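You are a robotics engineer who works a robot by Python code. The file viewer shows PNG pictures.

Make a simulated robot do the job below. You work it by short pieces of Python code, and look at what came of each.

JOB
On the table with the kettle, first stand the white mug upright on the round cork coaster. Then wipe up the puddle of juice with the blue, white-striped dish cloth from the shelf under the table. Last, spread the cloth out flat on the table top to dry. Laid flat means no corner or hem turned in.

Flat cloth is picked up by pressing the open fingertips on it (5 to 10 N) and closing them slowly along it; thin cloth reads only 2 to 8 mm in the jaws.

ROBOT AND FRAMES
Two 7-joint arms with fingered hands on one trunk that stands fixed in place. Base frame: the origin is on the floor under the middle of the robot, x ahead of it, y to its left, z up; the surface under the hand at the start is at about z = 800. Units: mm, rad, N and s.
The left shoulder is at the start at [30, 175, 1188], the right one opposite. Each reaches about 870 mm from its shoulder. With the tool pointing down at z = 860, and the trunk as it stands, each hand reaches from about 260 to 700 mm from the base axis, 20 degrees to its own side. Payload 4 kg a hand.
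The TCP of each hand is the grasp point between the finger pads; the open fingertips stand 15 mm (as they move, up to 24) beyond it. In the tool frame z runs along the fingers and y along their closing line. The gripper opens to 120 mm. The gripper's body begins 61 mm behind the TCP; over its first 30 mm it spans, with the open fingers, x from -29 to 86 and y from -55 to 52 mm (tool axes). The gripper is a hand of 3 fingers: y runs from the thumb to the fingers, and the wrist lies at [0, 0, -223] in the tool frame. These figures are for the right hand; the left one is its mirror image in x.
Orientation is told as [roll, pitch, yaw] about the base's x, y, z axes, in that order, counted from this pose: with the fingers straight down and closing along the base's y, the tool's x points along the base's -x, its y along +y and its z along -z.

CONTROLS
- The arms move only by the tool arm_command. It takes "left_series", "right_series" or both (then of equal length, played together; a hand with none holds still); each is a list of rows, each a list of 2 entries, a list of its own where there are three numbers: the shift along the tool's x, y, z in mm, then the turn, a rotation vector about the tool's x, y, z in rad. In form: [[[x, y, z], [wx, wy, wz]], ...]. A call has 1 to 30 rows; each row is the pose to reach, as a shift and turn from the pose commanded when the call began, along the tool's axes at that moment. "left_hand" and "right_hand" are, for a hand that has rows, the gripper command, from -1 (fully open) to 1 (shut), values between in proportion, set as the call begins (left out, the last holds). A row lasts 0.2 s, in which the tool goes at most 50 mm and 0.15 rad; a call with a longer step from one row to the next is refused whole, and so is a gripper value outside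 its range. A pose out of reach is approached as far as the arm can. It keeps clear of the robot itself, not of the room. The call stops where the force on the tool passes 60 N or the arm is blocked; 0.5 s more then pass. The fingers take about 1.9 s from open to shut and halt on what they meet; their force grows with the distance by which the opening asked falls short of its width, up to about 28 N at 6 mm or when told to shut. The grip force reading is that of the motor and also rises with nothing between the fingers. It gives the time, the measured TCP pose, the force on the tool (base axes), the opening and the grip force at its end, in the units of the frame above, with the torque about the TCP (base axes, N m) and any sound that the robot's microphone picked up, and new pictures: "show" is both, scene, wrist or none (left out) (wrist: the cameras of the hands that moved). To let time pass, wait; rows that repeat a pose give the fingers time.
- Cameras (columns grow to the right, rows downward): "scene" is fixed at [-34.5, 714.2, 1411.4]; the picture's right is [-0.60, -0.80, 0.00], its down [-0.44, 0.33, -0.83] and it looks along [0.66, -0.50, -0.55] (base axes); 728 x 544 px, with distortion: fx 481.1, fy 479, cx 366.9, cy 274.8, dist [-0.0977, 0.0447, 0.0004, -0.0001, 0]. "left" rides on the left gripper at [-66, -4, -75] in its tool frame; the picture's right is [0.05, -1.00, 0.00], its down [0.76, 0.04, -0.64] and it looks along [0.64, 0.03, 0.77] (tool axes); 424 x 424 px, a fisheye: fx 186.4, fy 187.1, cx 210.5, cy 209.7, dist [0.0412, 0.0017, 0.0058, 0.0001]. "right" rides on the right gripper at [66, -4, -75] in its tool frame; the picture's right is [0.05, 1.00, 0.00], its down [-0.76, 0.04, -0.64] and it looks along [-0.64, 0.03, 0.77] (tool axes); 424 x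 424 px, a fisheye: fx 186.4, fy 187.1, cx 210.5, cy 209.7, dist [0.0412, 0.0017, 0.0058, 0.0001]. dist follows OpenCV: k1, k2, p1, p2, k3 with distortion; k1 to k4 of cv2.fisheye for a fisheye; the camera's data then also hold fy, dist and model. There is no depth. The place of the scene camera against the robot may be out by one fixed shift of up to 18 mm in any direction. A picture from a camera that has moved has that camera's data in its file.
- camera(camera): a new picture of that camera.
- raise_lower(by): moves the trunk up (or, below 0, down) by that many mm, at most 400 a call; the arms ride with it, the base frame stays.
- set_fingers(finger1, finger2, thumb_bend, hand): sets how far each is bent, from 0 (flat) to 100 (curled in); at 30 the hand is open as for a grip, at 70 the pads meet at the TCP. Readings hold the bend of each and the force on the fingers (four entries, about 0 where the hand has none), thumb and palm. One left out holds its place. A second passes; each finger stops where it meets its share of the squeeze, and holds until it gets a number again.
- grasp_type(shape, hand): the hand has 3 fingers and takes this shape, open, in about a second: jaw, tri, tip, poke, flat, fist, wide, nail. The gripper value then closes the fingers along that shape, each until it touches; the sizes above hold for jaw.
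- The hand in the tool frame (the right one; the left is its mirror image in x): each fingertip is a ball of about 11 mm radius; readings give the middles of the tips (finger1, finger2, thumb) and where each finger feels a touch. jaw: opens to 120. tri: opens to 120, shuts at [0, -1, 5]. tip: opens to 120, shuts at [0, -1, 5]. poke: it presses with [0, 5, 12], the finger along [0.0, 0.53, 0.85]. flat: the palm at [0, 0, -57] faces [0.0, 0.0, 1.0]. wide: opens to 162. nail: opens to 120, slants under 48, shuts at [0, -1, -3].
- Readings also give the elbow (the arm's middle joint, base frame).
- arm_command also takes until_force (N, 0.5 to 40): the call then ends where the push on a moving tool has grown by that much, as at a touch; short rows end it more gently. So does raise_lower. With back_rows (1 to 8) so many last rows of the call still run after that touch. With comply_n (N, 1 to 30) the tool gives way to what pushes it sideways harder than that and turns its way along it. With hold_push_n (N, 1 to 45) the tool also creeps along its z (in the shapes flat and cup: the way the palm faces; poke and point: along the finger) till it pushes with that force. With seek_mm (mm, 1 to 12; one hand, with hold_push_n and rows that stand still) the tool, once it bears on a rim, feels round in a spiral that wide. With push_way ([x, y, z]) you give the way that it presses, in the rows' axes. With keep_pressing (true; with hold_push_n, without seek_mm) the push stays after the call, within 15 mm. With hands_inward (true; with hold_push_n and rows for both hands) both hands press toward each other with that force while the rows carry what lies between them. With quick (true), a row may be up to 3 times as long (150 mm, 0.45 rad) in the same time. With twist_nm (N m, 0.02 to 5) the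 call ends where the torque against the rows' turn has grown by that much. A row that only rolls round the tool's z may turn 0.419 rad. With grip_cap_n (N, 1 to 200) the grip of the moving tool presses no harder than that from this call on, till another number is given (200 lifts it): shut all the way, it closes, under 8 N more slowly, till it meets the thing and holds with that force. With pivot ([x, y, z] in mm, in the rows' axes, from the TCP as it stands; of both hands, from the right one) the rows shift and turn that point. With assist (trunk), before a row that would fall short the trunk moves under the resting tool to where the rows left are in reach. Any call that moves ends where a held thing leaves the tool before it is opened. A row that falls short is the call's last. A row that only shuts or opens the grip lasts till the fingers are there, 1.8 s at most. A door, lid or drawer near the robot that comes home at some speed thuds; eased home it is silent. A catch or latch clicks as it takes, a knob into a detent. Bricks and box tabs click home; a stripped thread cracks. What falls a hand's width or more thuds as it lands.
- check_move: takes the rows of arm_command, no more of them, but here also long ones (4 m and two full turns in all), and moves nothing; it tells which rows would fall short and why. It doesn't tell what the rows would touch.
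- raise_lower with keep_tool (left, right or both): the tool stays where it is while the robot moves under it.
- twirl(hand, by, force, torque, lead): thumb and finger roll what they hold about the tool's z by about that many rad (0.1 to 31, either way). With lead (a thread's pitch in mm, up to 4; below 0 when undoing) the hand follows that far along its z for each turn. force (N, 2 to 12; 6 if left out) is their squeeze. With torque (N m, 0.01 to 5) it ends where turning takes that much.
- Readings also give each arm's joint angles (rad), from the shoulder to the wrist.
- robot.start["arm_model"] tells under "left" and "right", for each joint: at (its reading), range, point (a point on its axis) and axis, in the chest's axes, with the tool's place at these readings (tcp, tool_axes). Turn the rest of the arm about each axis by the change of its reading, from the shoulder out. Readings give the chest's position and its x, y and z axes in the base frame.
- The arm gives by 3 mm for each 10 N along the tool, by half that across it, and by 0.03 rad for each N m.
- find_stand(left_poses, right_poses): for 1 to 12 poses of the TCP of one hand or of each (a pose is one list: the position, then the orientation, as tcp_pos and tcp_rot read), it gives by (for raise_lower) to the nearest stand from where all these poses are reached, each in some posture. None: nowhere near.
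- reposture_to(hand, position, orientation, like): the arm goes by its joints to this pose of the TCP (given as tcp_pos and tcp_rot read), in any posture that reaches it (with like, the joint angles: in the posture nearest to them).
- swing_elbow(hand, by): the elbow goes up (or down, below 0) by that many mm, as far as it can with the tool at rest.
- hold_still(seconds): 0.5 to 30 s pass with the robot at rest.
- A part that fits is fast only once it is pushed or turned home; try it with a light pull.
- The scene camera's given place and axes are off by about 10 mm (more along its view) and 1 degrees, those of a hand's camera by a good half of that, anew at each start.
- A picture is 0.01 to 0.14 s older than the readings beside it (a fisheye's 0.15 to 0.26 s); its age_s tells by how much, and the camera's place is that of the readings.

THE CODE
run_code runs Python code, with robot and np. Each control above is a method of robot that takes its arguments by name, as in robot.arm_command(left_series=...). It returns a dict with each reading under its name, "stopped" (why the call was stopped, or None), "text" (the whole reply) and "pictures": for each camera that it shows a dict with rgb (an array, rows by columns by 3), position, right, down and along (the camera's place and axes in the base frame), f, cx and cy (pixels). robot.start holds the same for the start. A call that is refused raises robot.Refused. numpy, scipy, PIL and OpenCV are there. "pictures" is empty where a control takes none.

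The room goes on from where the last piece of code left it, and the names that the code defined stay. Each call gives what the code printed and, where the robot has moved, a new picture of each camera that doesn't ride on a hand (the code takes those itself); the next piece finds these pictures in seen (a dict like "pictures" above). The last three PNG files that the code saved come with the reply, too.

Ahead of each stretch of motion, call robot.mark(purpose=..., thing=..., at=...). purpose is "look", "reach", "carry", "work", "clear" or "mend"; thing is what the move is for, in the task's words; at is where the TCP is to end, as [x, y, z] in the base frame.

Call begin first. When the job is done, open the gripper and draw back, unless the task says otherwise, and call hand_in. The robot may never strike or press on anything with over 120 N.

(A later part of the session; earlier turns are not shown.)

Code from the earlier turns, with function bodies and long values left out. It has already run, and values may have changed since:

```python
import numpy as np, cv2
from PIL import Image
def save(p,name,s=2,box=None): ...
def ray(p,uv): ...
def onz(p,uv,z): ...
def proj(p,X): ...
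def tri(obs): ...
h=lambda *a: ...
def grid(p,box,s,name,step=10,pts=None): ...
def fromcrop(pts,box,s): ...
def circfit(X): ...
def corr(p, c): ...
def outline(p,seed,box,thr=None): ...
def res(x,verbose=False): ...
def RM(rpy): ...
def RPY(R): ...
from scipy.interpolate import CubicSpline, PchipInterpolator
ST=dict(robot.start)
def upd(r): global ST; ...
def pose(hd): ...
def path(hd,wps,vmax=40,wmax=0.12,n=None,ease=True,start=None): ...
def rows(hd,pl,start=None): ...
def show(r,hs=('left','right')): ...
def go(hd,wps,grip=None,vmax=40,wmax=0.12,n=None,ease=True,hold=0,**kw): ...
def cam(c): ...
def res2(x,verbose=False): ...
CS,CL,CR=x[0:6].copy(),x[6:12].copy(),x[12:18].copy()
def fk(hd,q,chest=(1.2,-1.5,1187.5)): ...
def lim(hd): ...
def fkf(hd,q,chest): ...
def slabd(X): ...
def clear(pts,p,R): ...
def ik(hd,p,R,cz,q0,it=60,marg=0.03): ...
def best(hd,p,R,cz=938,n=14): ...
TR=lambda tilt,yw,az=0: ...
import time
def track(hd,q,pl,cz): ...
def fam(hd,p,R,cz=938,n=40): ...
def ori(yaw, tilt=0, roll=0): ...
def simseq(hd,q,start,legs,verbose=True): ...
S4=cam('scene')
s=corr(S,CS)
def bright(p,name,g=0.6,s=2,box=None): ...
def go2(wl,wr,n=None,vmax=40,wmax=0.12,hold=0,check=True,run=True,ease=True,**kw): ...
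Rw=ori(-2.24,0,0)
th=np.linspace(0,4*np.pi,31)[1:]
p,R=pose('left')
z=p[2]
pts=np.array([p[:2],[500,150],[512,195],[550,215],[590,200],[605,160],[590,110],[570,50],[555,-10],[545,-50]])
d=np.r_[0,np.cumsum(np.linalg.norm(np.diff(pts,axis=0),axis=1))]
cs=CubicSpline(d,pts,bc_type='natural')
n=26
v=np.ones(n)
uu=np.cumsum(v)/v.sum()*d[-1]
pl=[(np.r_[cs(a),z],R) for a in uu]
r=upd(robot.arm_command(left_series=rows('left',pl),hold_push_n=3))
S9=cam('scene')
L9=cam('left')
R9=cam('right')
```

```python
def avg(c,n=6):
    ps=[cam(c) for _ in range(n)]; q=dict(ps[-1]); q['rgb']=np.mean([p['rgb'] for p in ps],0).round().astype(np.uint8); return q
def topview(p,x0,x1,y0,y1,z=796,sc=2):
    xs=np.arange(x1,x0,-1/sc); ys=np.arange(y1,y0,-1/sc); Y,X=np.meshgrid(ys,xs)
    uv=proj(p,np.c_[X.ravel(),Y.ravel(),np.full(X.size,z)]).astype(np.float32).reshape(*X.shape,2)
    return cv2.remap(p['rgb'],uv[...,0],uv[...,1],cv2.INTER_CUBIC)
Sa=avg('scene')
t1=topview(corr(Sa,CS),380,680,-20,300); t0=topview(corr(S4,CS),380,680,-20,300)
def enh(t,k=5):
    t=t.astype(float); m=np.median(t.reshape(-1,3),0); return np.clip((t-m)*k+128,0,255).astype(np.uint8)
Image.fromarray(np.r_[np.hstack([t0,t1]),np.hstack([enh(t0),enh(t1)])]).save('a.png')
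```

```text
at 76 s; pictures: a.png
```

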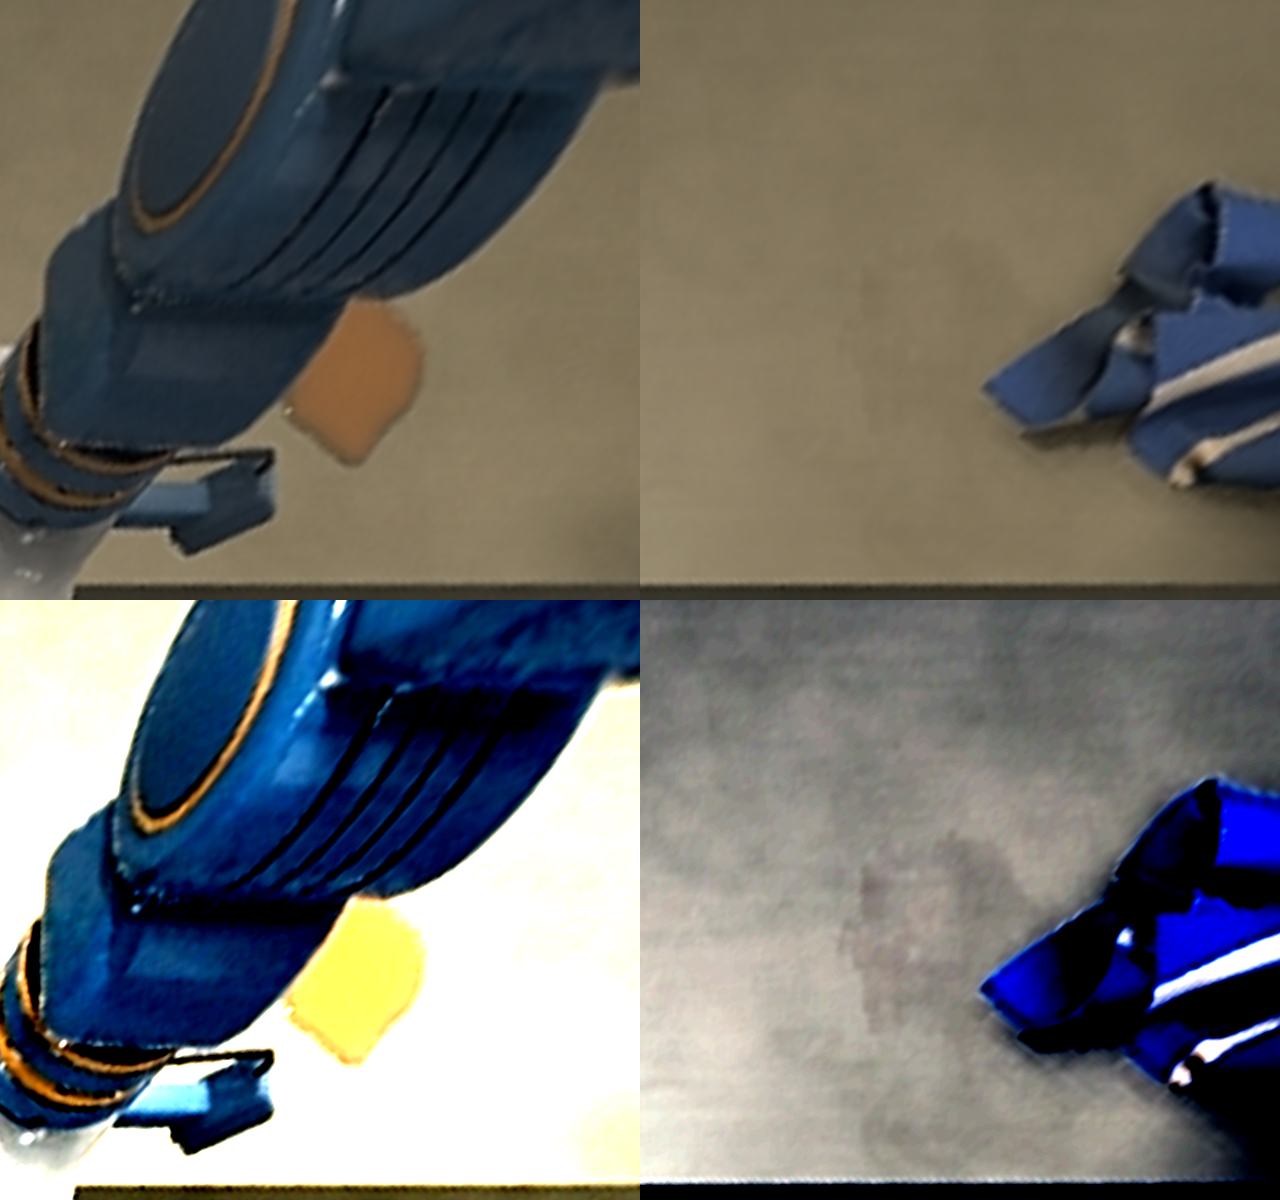

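```python
p,R=pose('left'); z=p[2]
pts=np.array([p[:2],[562,40],[570,130],[555,190],[520,195],[505,140],[515,50],[530,-60]])
d=np.r_[0,np.cumsum(np.linalg.norm(np.diff(pts,axis=0),axis=1))]; cs=CubicSpline(d,pts,bc_type='natural')
n=28; v=np.ones(n); v[0]=v[-1]=.4; uu=np.cumsum(v)/v.sum()*d[-1]
pl=[(np.r_[cs(a),z],R) for a in uu]
robot.mark(purpose='work',thing='puddle of juice',at=[530,-60,z])
r=upd(robot.arm_command(left_series=rows('left',pl),hold_push_n=2.5)); show(r,('left',)); print(r['left_fingertips'])
Sb=avg('scene'); t2=topview(corr(Sb,CS),380,680,-20,300)
Image.fromarray(np.r_[np.hstack([t1,t2]),np.hstack([enh(t1),enh(t2)])]).save('a.png')
L9=cam('left'); R9=cam('right'); save(L9,'l.png'); save(R9,'r.png',5,(110,60,290,240))
```

```text
t 81.9 stopped None
left tcp_pos=[530.3, -60.3, 812.0] tcp_rot=[0.0, -0.002, -2.239] wrist_force=[0.4, 1.1, 1.7] opening=0.0 grasp_force=15.6 elbow=[359.0, 130.8, 1214.6] finger forces=[0.1, 0.0, 0.0, 0.1, 0.0, 0.0]
[[-26.1, -7.1, -2.5], [19.9, -9.2, -3.8], [-0.1, 6.2, -2.6]]
at 82 s; pictures: scene, a.png, l.png, r.png
```

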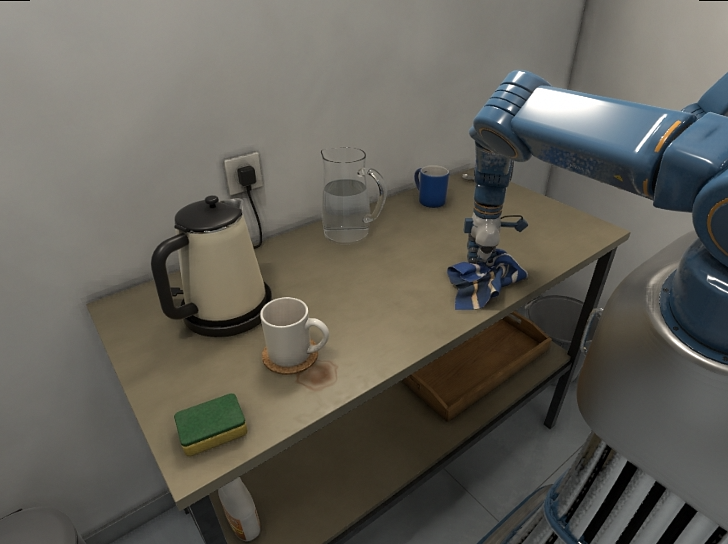

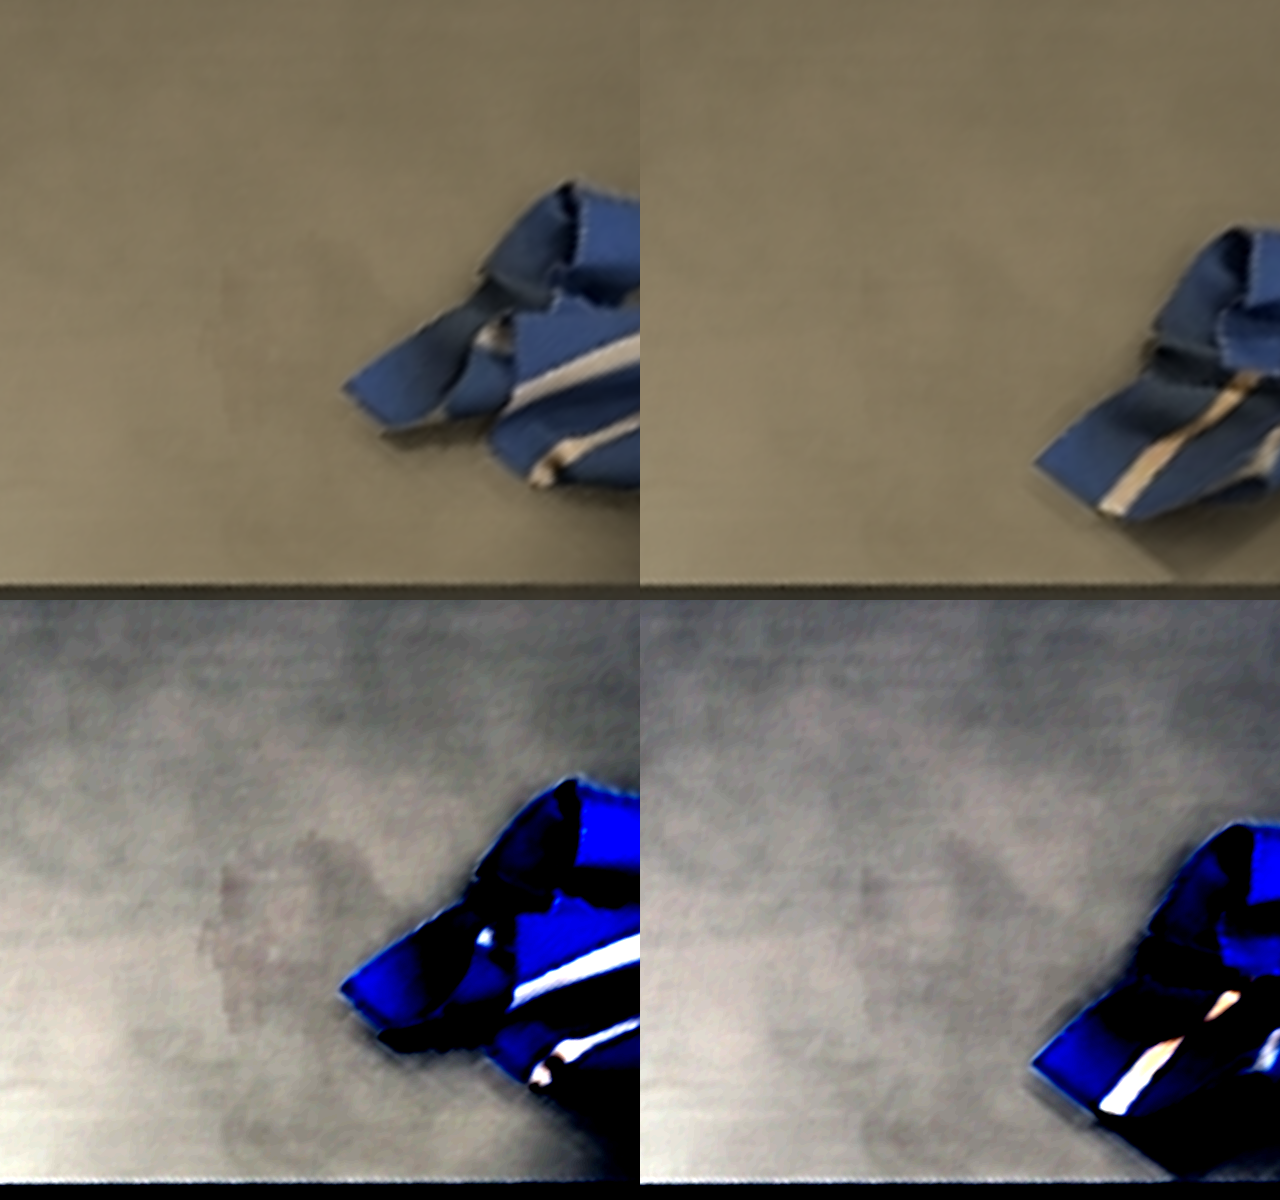

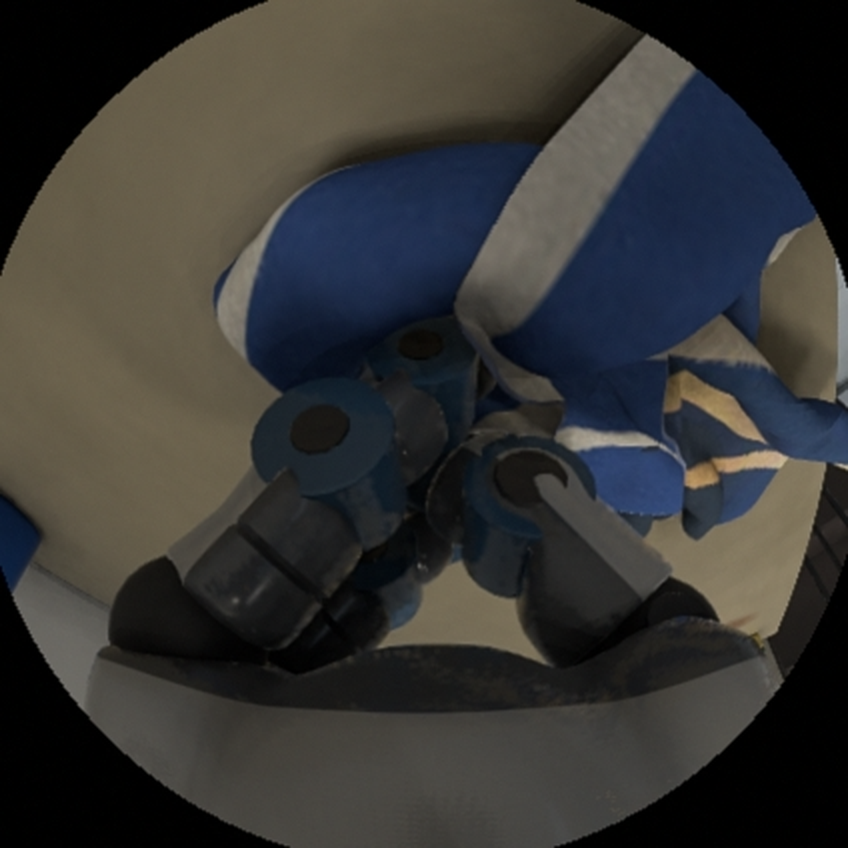

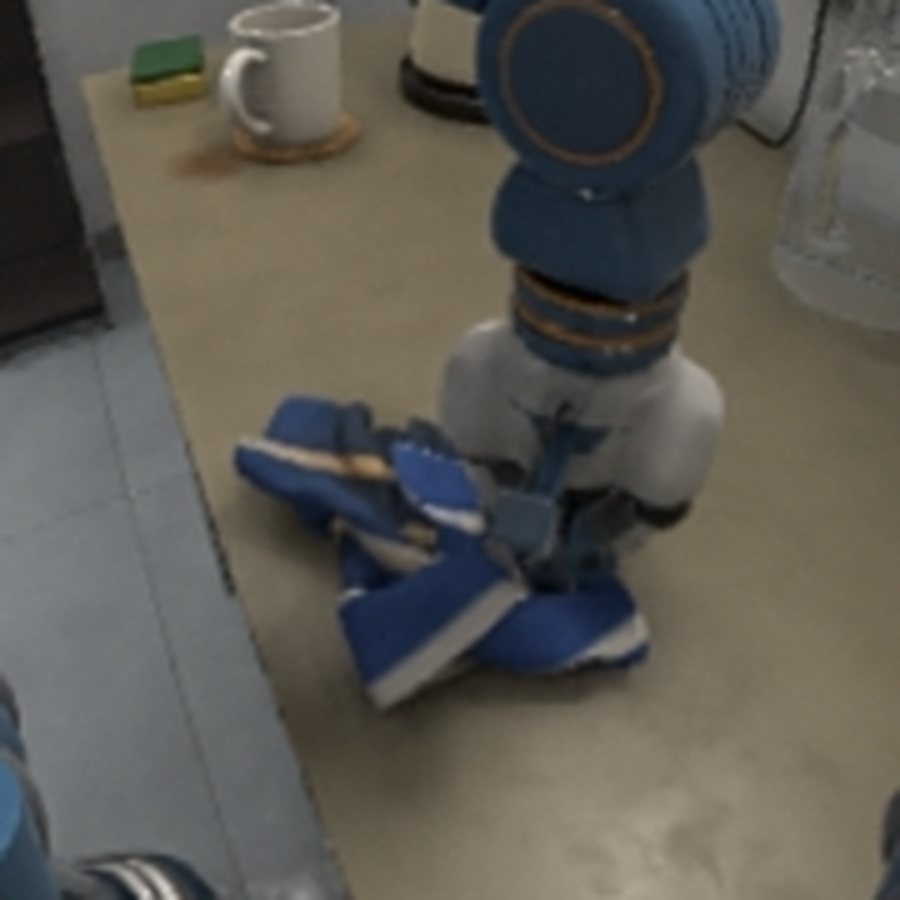

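```python
wps=[([525,-50,870],Rw),([510,-10,1030],ori(-2.7)),([500,30,1195],ori(-3.3))]
pl=path('left',wps,vmax=28); Q=track('left',ST['left_joint angles'],pl,ST['chest position'][2]); print(Q[-1][0],Q[-1][2][3],max(a[1] for a in Q))
c=robot.check_move(left_series=rows('left',pl))['text']; print(c); assert 'every row' in c
robot.mark(purpose='carry',thing='dish cloth',at=[500,30,1195])
r=go('left',wps,vmax=28); print(r['left_fingertips'])
S9=cam('scene'); L9=cam('left'); R9=cam('right'); save(S9,'s.png',4,(380,60,600,340)); save(L9,'l.png'); save(R9,'r.png')
```

```text
[ 0.13  0.8   0.88  1.46 -0.87  1.45 -0.83] [ 286.3   253.24 1430.59] 0.00046051219539639183
every row is in reach
left fingertips at the last pose, as now bent (base frame): [[476.0, 41.0, 1198.0], [522.0, 36.0, 1199.0], [499.0, 24.0, 1199.0]]
t 86.4 stopped None
left tcp_pos=[499.4, 30.6, 1193.2] tcp_rot=[-0.003, 0.0, 2.977] wrist_force=[0.3, -0.6, 0.0] opening=0.0 grasp_force=12.3 elbow=[283.9, 252.0, 1431.4] finger forces=[0.1, 0.0, 0.0, 0.0, 0.0, 0.0]
[[-24.4, -6.3, -1.8], [19.9, -7.8, -3.1], [-0.1, 6.2, -2.6]]
at 87 s; pictures: scene, s.png, l.png, r.png
```

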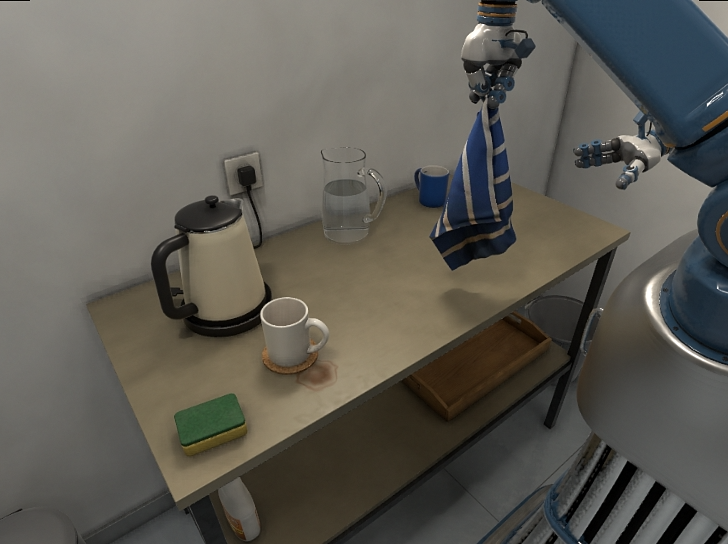

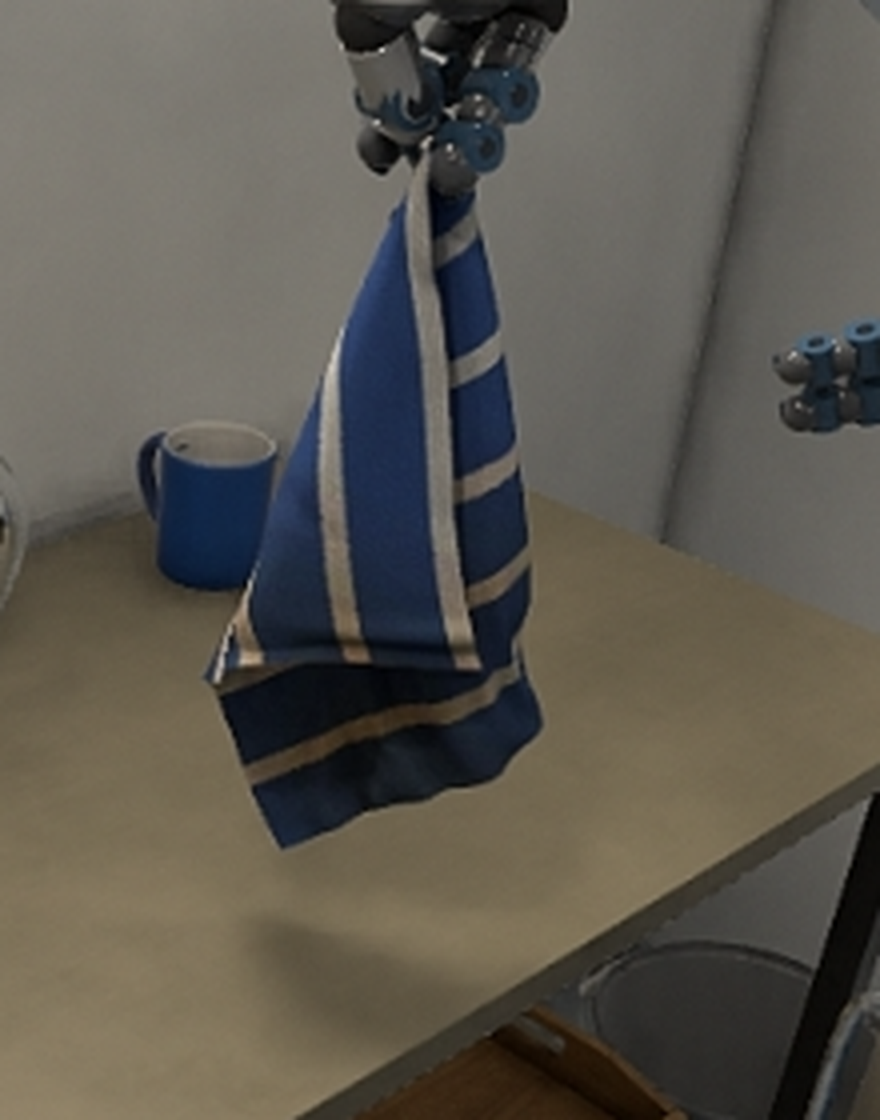

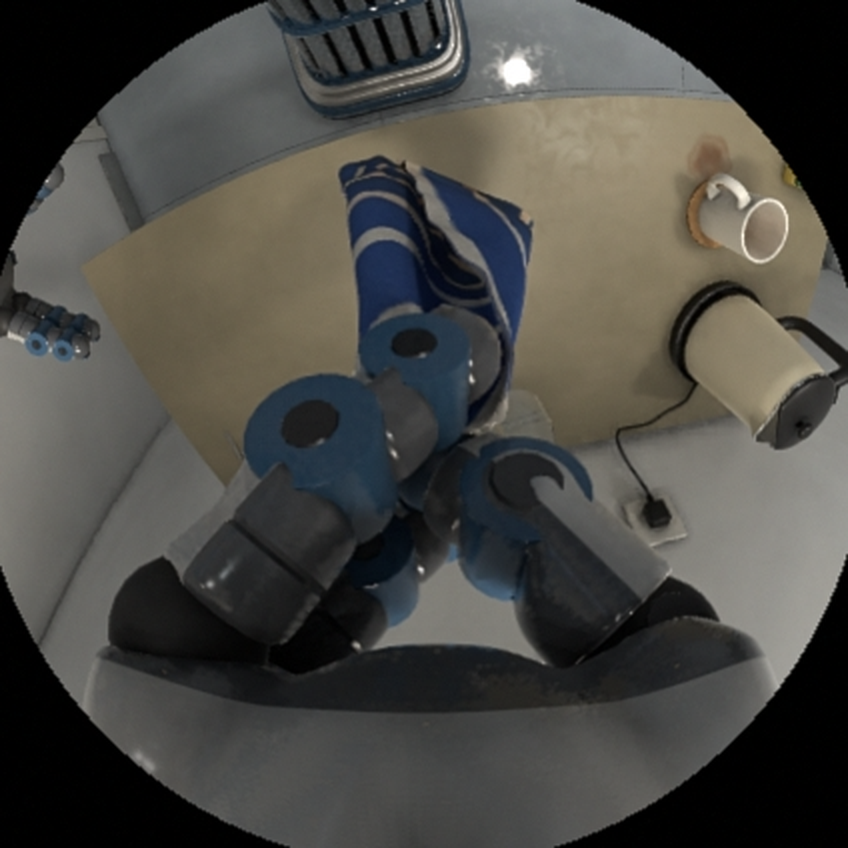

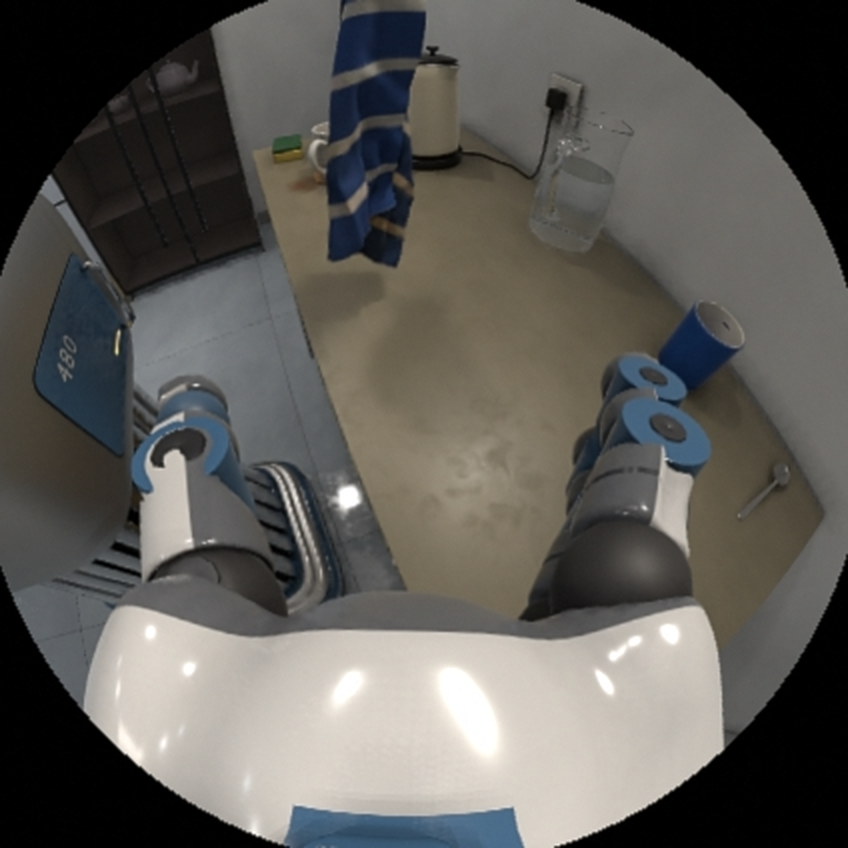

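```python
time.sleep(2.0)
S9=avg('scene',4); L9=avg('left',4); R9=avg('right',4)
def gam(p,g=0.7):
    q=dict(p); q['rgb']=(255*(p['rgb']/255.)**g).astype(np.uint8); return q
grid(gam(S9),(410,80,540,290),5,'s.png',20); grid(gam(L9),(150,60,290,230),6,'l.png',20); grid(gam(R9),(140,0,240,150),7,'r.png',20)
```

```text
at 91 s; pictures: s.png, l.png, r.png
```

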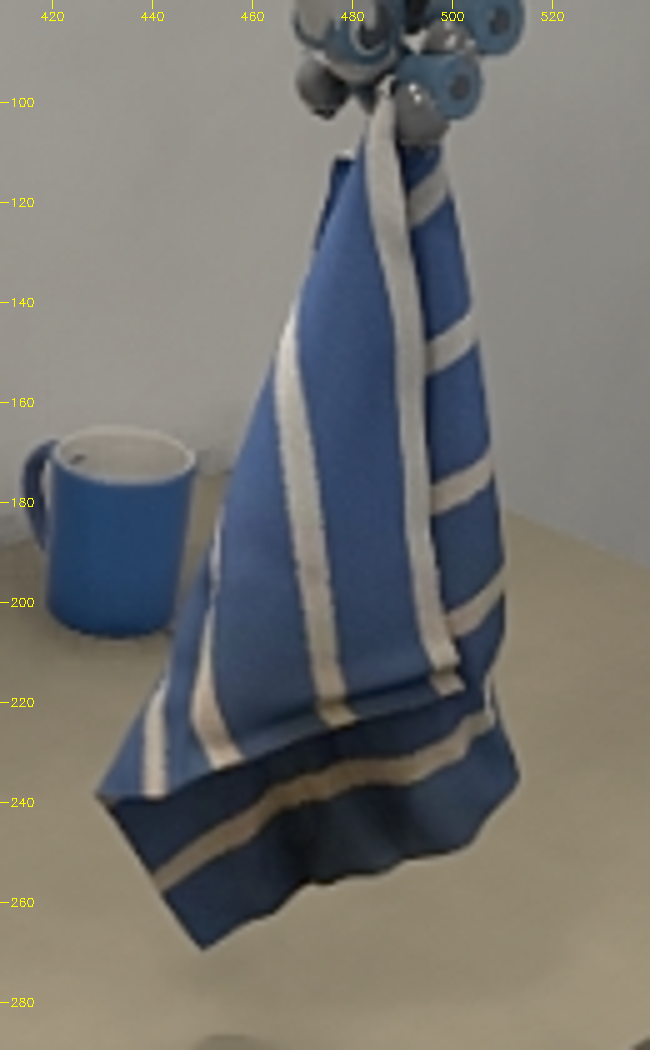

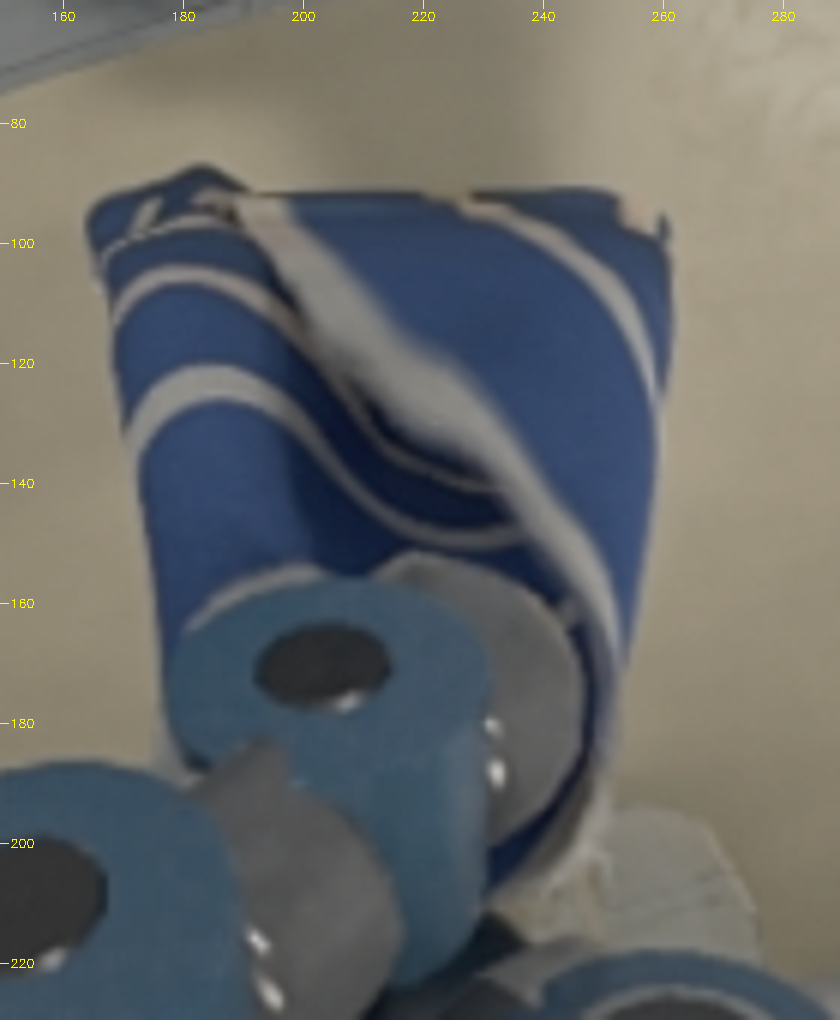

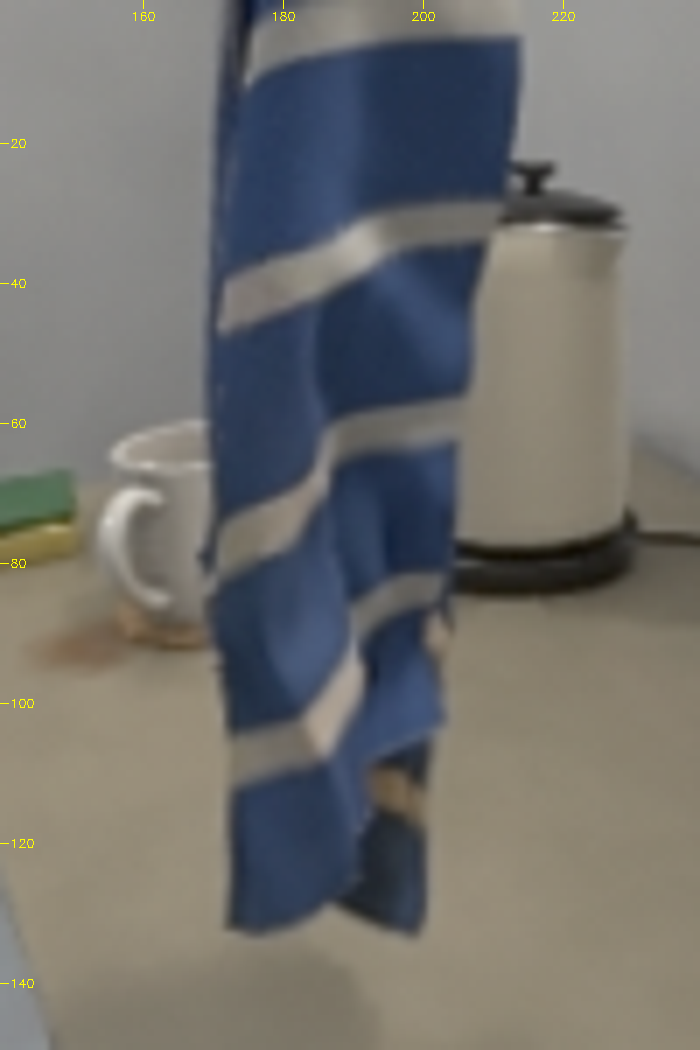

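```python
s9,l9,r9=corr(S9,CS),corr(L9,CL),corr(R9,CR)
print('B',tri([(s9,(502.5,218)),(l9,(182,93))]))
print('B2',tri([(s9,(478,224.5)),(l9,(223,91.5))]))
print('C',tri([(s9,(450,269.5)),(r9,(199,133))]))
print('fold',tri([(s9,(513.5,235)),(r9,(172,132))]),tri([(s9,(513.5,235)),(l9,(164,97))]),tri([(s9,(503,249)),(r9,(172,132))]),tri([(s9,(503,249)),(l9,(183,87))]))
print('E',tri([(s9,(429,239)),(r9,(203,86))]),tri([(s9,(429,239)),(l9,(260,97))]))
pA=pose('left')[0]
for uv in ((203,104),(205,83),(206,59),(211,31),(213.5,2)):
    d=ray(r9,[uv])[0]; o=r9['position']
    print(uv,[( (o+d*((y-o[1])/d[1])).round(), round(np.linalg.norm(o+d*((y-o[1])/d[1])-pA))) for y in (-20,10,40)])
save(gam(avg('scene',3)),'s.png',10,(455,55,525,140))
```

```text
B (array([448.06,  -4.41, 971.24]), [0.7, 0.7])
B2 (array([459.73,  54.23, 971.3 ]), [0.3, 0.3])
C (array([517.09,  54.13, 837.67]), [1.2, 1.2])
fold (array([433.45, -31.65, 928.97]), [1.4, 1.4]) (array([446.51, -46.88, 918.72]), [1.5, 1.5]) (array([436.85,  -5.22, 906.58]), [1.5, 1.5]) (array([440.19, -11.47, 901.37]), [0.5, 0.5])
E (array([540.92, 107.02, 929.84]), [9.5, 9.5]) (array([495.16, 124.17, 941.06]), [16.6, 16.6])
(203, 104) [(array([494., -20., 964.]), 235), (array([507.,  10., 946.]), 248), (array([520.,  40., 927.]), 267)]
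(205, 83) [(array([ 496.,  -20., 1003.]), 196), (array([509.,  10., 989.]), 205), (array([523.,  40., 976.]), 219)]
(206, 59) [(array([ 496.,  -20., 1044.]), 158), (array([ 509.,   10., 1034.]), 160), (array([ 522.,   40., 1025.]), 170)]
(211, 31) [(array([ 501.,  -20., 1086.]), 118), (array([ 515.,   10., 1081.]), 115), (array([ 529.,   40., 1076.]), 121)]
(213.5, 2) [(array([ 502.,  -20., 1127.]), 84), (array([ 516.,   10., 1126.]), 72), (array([ 530.,   40., 1126.]), 75)]
at 94 s; pictures: s.png
```

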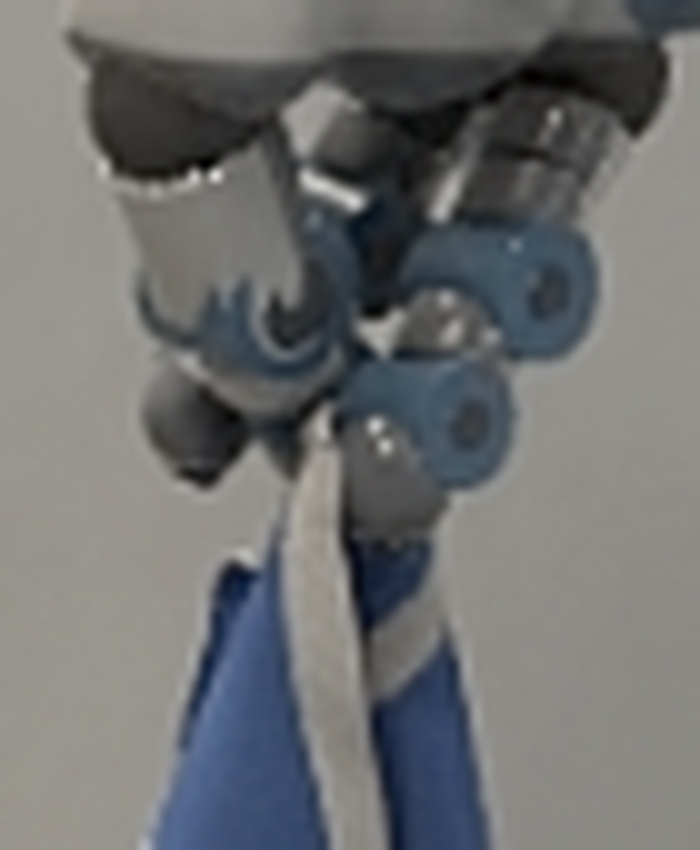

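```python
def dense(pts,n=300):
    pts=np.array(pts,float); d=np.r_[0,np.cumsum(np.linalg.norm(np.diff(pts,axis=0),axis=1))]; u=np.linspace(0,d[-1],n)
    return np.c_[np.interp(u,d,pts[:,0]),np.interp(u,d,pts[:,1])]
def match(p1,c1,p2,c2):
    c2=dense(c2); out=[]
    for uv in c1:
        b=min(((sum(tri([(p1,uv),(p2,w)])[1]),i) for i,w in enumerate(c2[::2])))
        X,e=tri([(p1,uv),(p2,c2[::2][b[1]])]); out.append(np.r_[X,e[0]])
    return np.array(out)
fs=lambda *a:fromcrop(a,(410,80),5); fl=lambda *a:fromcrop(a,(150,60),6)
np.set_printoptions(precision=0)
print('hem',match(s9,fs(398,160,413,250,422,350,430,480,440,580,458,660,463,690),l9,fl(195,200,240,215,275,270,330,360,390,420,460,460,520,530,590,630,612,720,600,800)))
print('st3',match(s9,fs(428,358,450,345,472,327),l9,fl(135,435,160,395,215,380,280,405,340,470,400,525,460,540,520,535)))
print('st4',match(s9,fs(432,498,460,483,490,465),l9,fl(118,315,140,283,190,272,250,295,300,340,360,420,420,470,490,488)))
print('st5',match(s9,fs(452,625,478,608,500,588),l9,fl(105,260,140,232,190,220,240,230)))
print('st3 at z', onz(l9,fl(135,435,160,395,215,380,280,405,340,470,400,525,460,540,520,535),1095))
print('st4 at z', onz(l9,fl(118,315,140,283,190,272,250,295,300,340,360,420,420,470,490,488),1042))
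print('flap st2',match(s9,fs(290,340,296,450,315,580,333,700),l9,fl(440,195,510,222,580,280,630,350,655,420)))
np.set_printoptions(precision=2)
L10=avg('left',3); S10=avg('scene',3)
grid(gam(L10),(150,60,290,230),6,'l.png',20);grid(gam(S10),(410,80,540,290),5,'s.png',20)
```

```text
hem [[ 474.   49. 1181.    0.]
 [ 469.   41. 1150.    0.]
 [ 467.   30. 1112.    0.]
 [ 462.   21. 1062.    0.]
 [ 456.   13. 1021.    0.]
 [ 450.    3.  987.    0.]
 [ 449.   -2.  973.    0.]]
st3 [[ 472.   20. 1105.    0.]
 [ 467.   15. 1111.    0.]
 [ 468.    2. 1114.    0.]]
st4 [[ 465.   14. 1052.    0.]
 [ 458.    8. 1059.    0.]
 [ 457.   -6. 1063.    0.]]
st5 [[ 454.    5. 1001.    0.]
 [ 449.   -4. 1007.    0.]
 [ 452.  -20. 1010.    0.]]
st3 at z [[ 473.   -4. 1095.]
 [ 468.    2. 1095.]
 [ 468.   10. 1095.]
 [ 475.   19. 1095.]
 [ 487.   25. 1095.]
 [ 498.   32. 1095.]
 [ 503.   41. 1095.]
 [ 504.   51. 1095.]]
st4 at z [[ 461.  -14. 1042.]
 [ 456.   -8. 1042.]
 [ 457.    2. 1042.]
 [ 464.   12. 1042.]
 [ 476.   19. 1042.]
 [ 494.   26. 1042.]
 [ 507.   36. 1042.]
 [ 514.   49. 1042.]]
flap st2 [[ 486.   73. 1117.    5.]
 [ 481.   75. 1080.    0.]
 [ 470.   70. 1032.    0.]
 [ 463.   59.  982.    0.]]
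at 97 s; pictures: l.png, s.png
```

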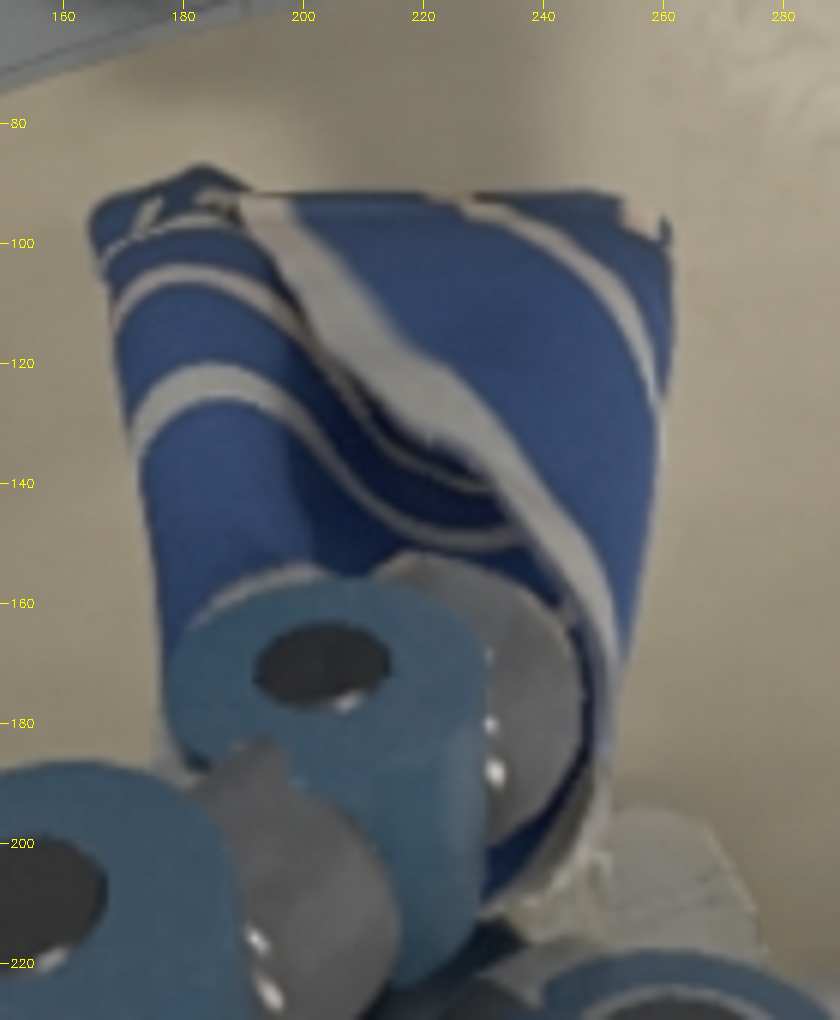

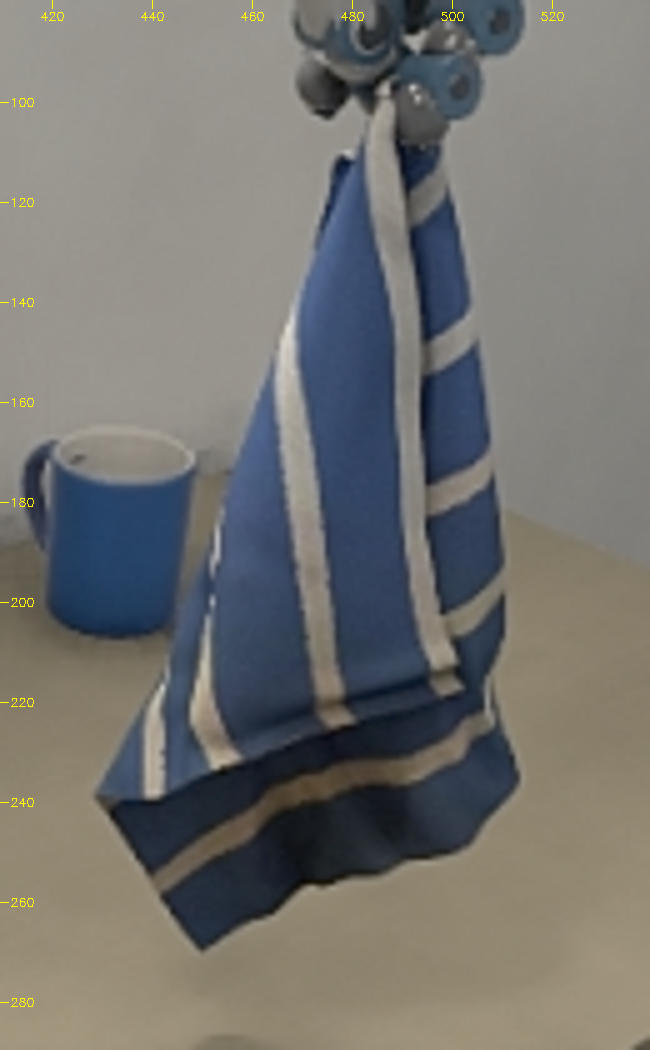

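```python
Rl=ori(-3.3)
wl=[([560,62,1160],Rl),([570,68,1105],Rl),([545,50,1062],Rl),([475,-5,1040],Rl)]
wr=[([425,-200,910],ori(-1.75,1.0))]
robot.mark(purpose='reach',thing='dish cloth corner',at=[425,-200,910])
r=go2(wl,wr,vmax=20,right_hand=0.1); print(r['left_fingertips'],r['right_fingertips'])
time.sleep(1.0)
S9=avg('scene',3); L9=avg('left',3); R9=avg('right',3)
grid(gam(S9),(410,130,570,330),5,'s.png',20); grid(gam(L9),(0,0,424,424),2,'l.png',50); grid(gam(R9),(0,0,424,424),2,'r.png',50)
```

```text
left 16 [ 0.12  0.99  0.74  1.69 -1.07  1.14 -0.6 ] el [ 324.  240. 1376.] wr [ 475.   -5. 1263.] err 0.0008 maxdq 0.07
right 16 [ 0.82  1.    0.25  1.77  0.58  0.76 -1.01] el [ 241. -428. 1297.] wr [ 392. -384. 1030.] err 0.0004 maxdq 0.02
every row is in reach
t 101.2 stopped None
left tcp_pos=[475.3, -5.9, 1041.0] tcp_rot=[0.004, -0.004, 2.986] wrist_force=[0.2, -0.7, 0.4] opening=0.0 grasp_force=12.8 elbow=[321.4, 241.5, 1374.7] finger forces=[0.0, 0.0, 0.0, 0.0, 0.1, 0.1]
right tcp_pos=[426.6, -200.7, 909.1] tcp_rot=[0.001, 1.005, -1.753] wrist_force=[1.0, 0.6, -0.3] opening=53.5 grasp_force=0.1 elbow=[237.4, -428.1, 1296.7] finger forces=[0.1, 0.0, 0.1, 0.0, 0.0, 0.0]
[[-24.8, -4.4, -1.8], [19.9, -7.8, -3.1], [0.4, 5.4, -2.5]] [[15.0, 37.0, 3.4], [-14.9, 36.8, 4.5], [-0.2, -39.0, 3.0]]
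at 103 s; pictures: scene, s.png, l.png, r.png
```

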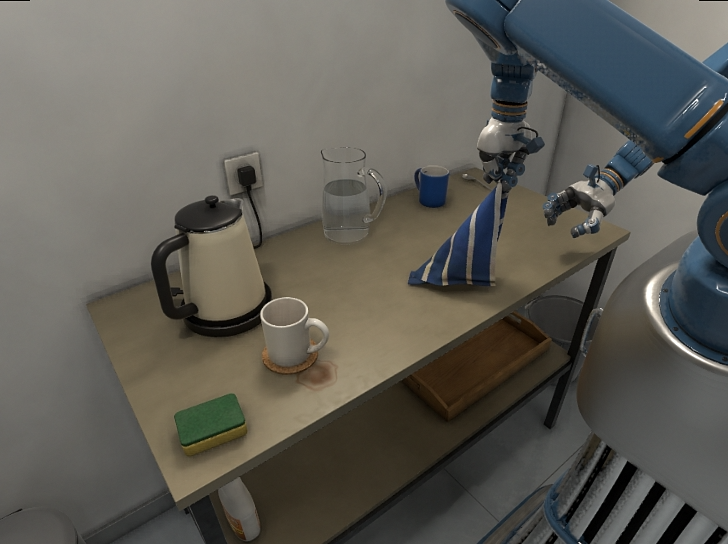

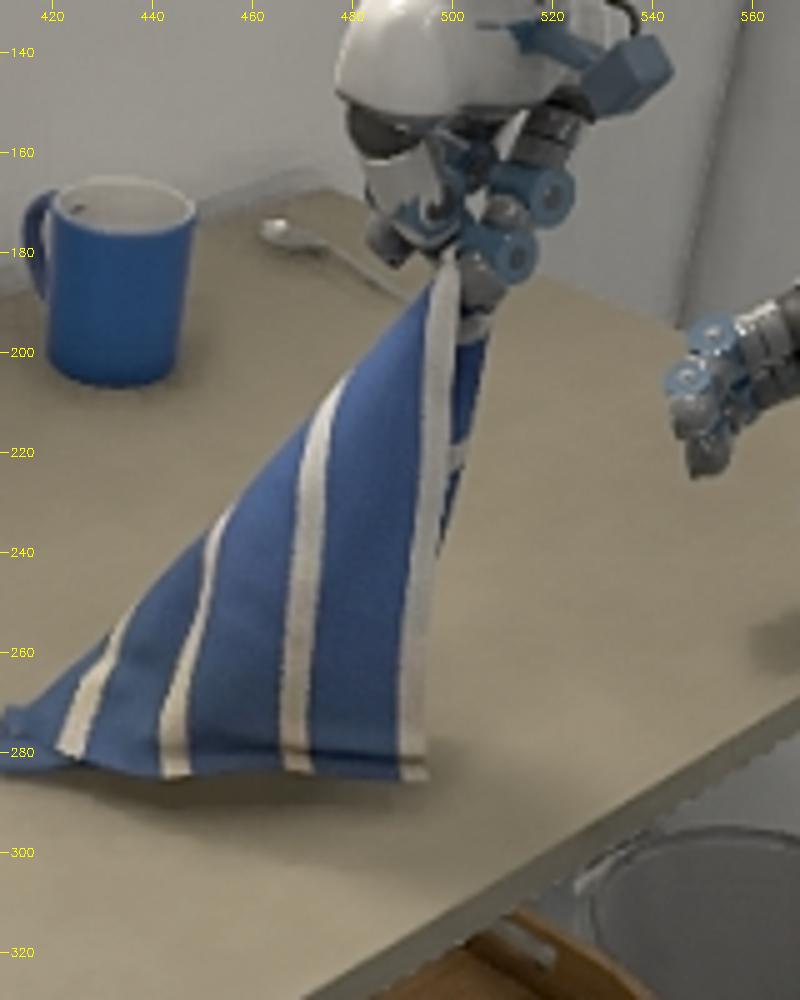

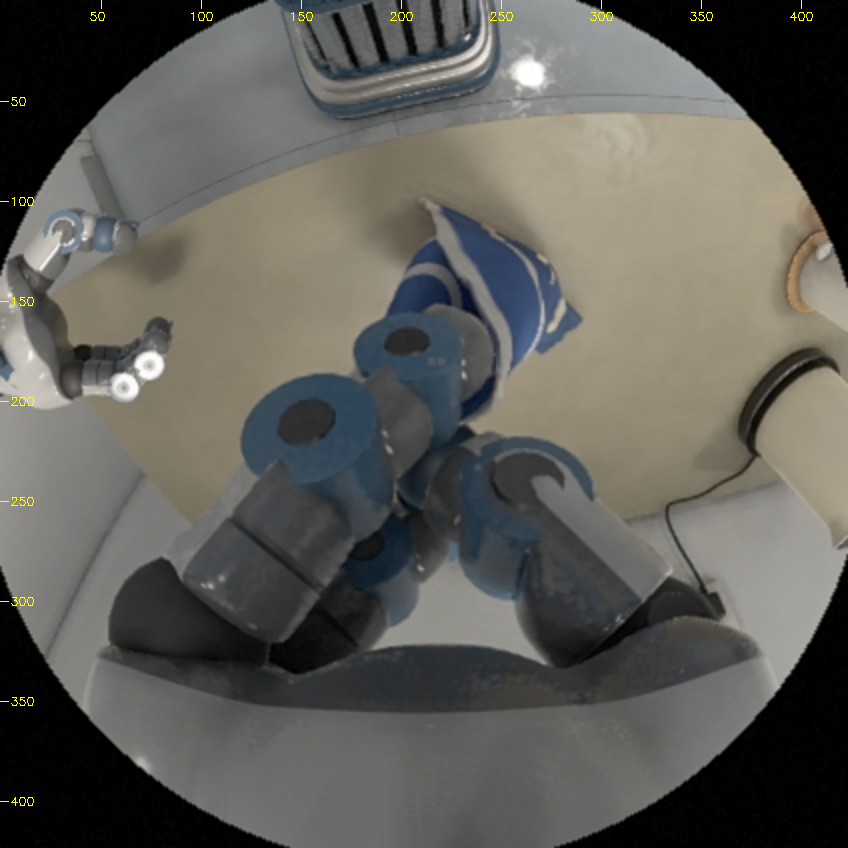

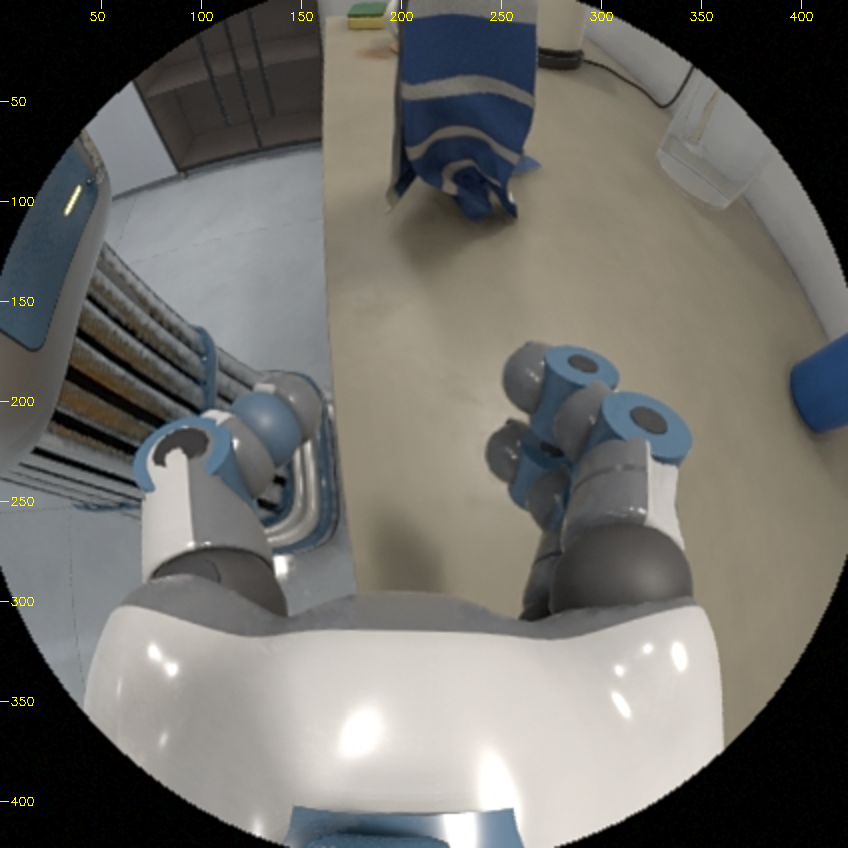

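```python
s9,l9,r9=corr(S9,CS),corr(L9,CL),corr(R9,CR)
fs=lambda *a:fromcrop(a,(410,130),5)
grid(gam(L9),(180,85,300,205),8,'l.png',20); grid(gam(R9),(180,10,290,120),8,'r.png',20)
print('B',tri([(s9,fs(430,780)[0]),(l9,h(420,199)[0]),(r9,h(386,212)[0])]), tri([(l9,h(420,199)[0]),(r9,h(386,212)[0])]),tri([(s9,fs(430,780)[0]),(l9,h(420,199)[0])]))
np.set_printoptions(precision=0)
print('hem',match(s9,fs(445,500,432,600,426,700,428,750),l9,h(420,199,432,215,437,240,450,265,470,300,490,335,497,380)))
print('bottom',match(s9,fs(400,780,310,772,190,776,85,757),l9,h(420,199,440,207,480,225,520,245,555,270,570,300)))
np.set_printoptions(precision=2)
# check the hand cameras against the other hand's fingertips
p,R=pose('right'); print(proj(l9,p+np.array(ST['right_fingertips'])@R.T)*2, proj(r9,p+np.array(ST['right_fingertips'])@R.T)*2, proj(s9,p+np.array(ST['right_fingertips'])@R.T))
```

```text
B (array([438.08,  -4.59, 817.17]), [2.9, 3.4, 2.5]) (array([438.63,  -6.44, 822.02]), [1.7, 1.7]) (array([440.22,  -7.58, 811.63]), [1.4, 1.4])
hem [[448.   3. 948.   0.]
 [447.   1. 901.   0.]
 [444.  -2. 853.   0.]
 [441.  -6. 827.   0.]]
bottom [[447.   1. 811.   0.]
 [469.  35. 817.   0.]
 [500.  75. 815.   0.]
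 [537. 101. 816.   0.]]
[[153.47 345.  ]
 [157.21 329.51]
 [118.04 235.61]] [[546.6  388.98]
 [522.34 458.28]
 [292.38 420.21]] [[548.19 210.81]
 [550.73 219.54]
 [575.2  229.96]]
at 103 s; pictures: l.png, r.png
```

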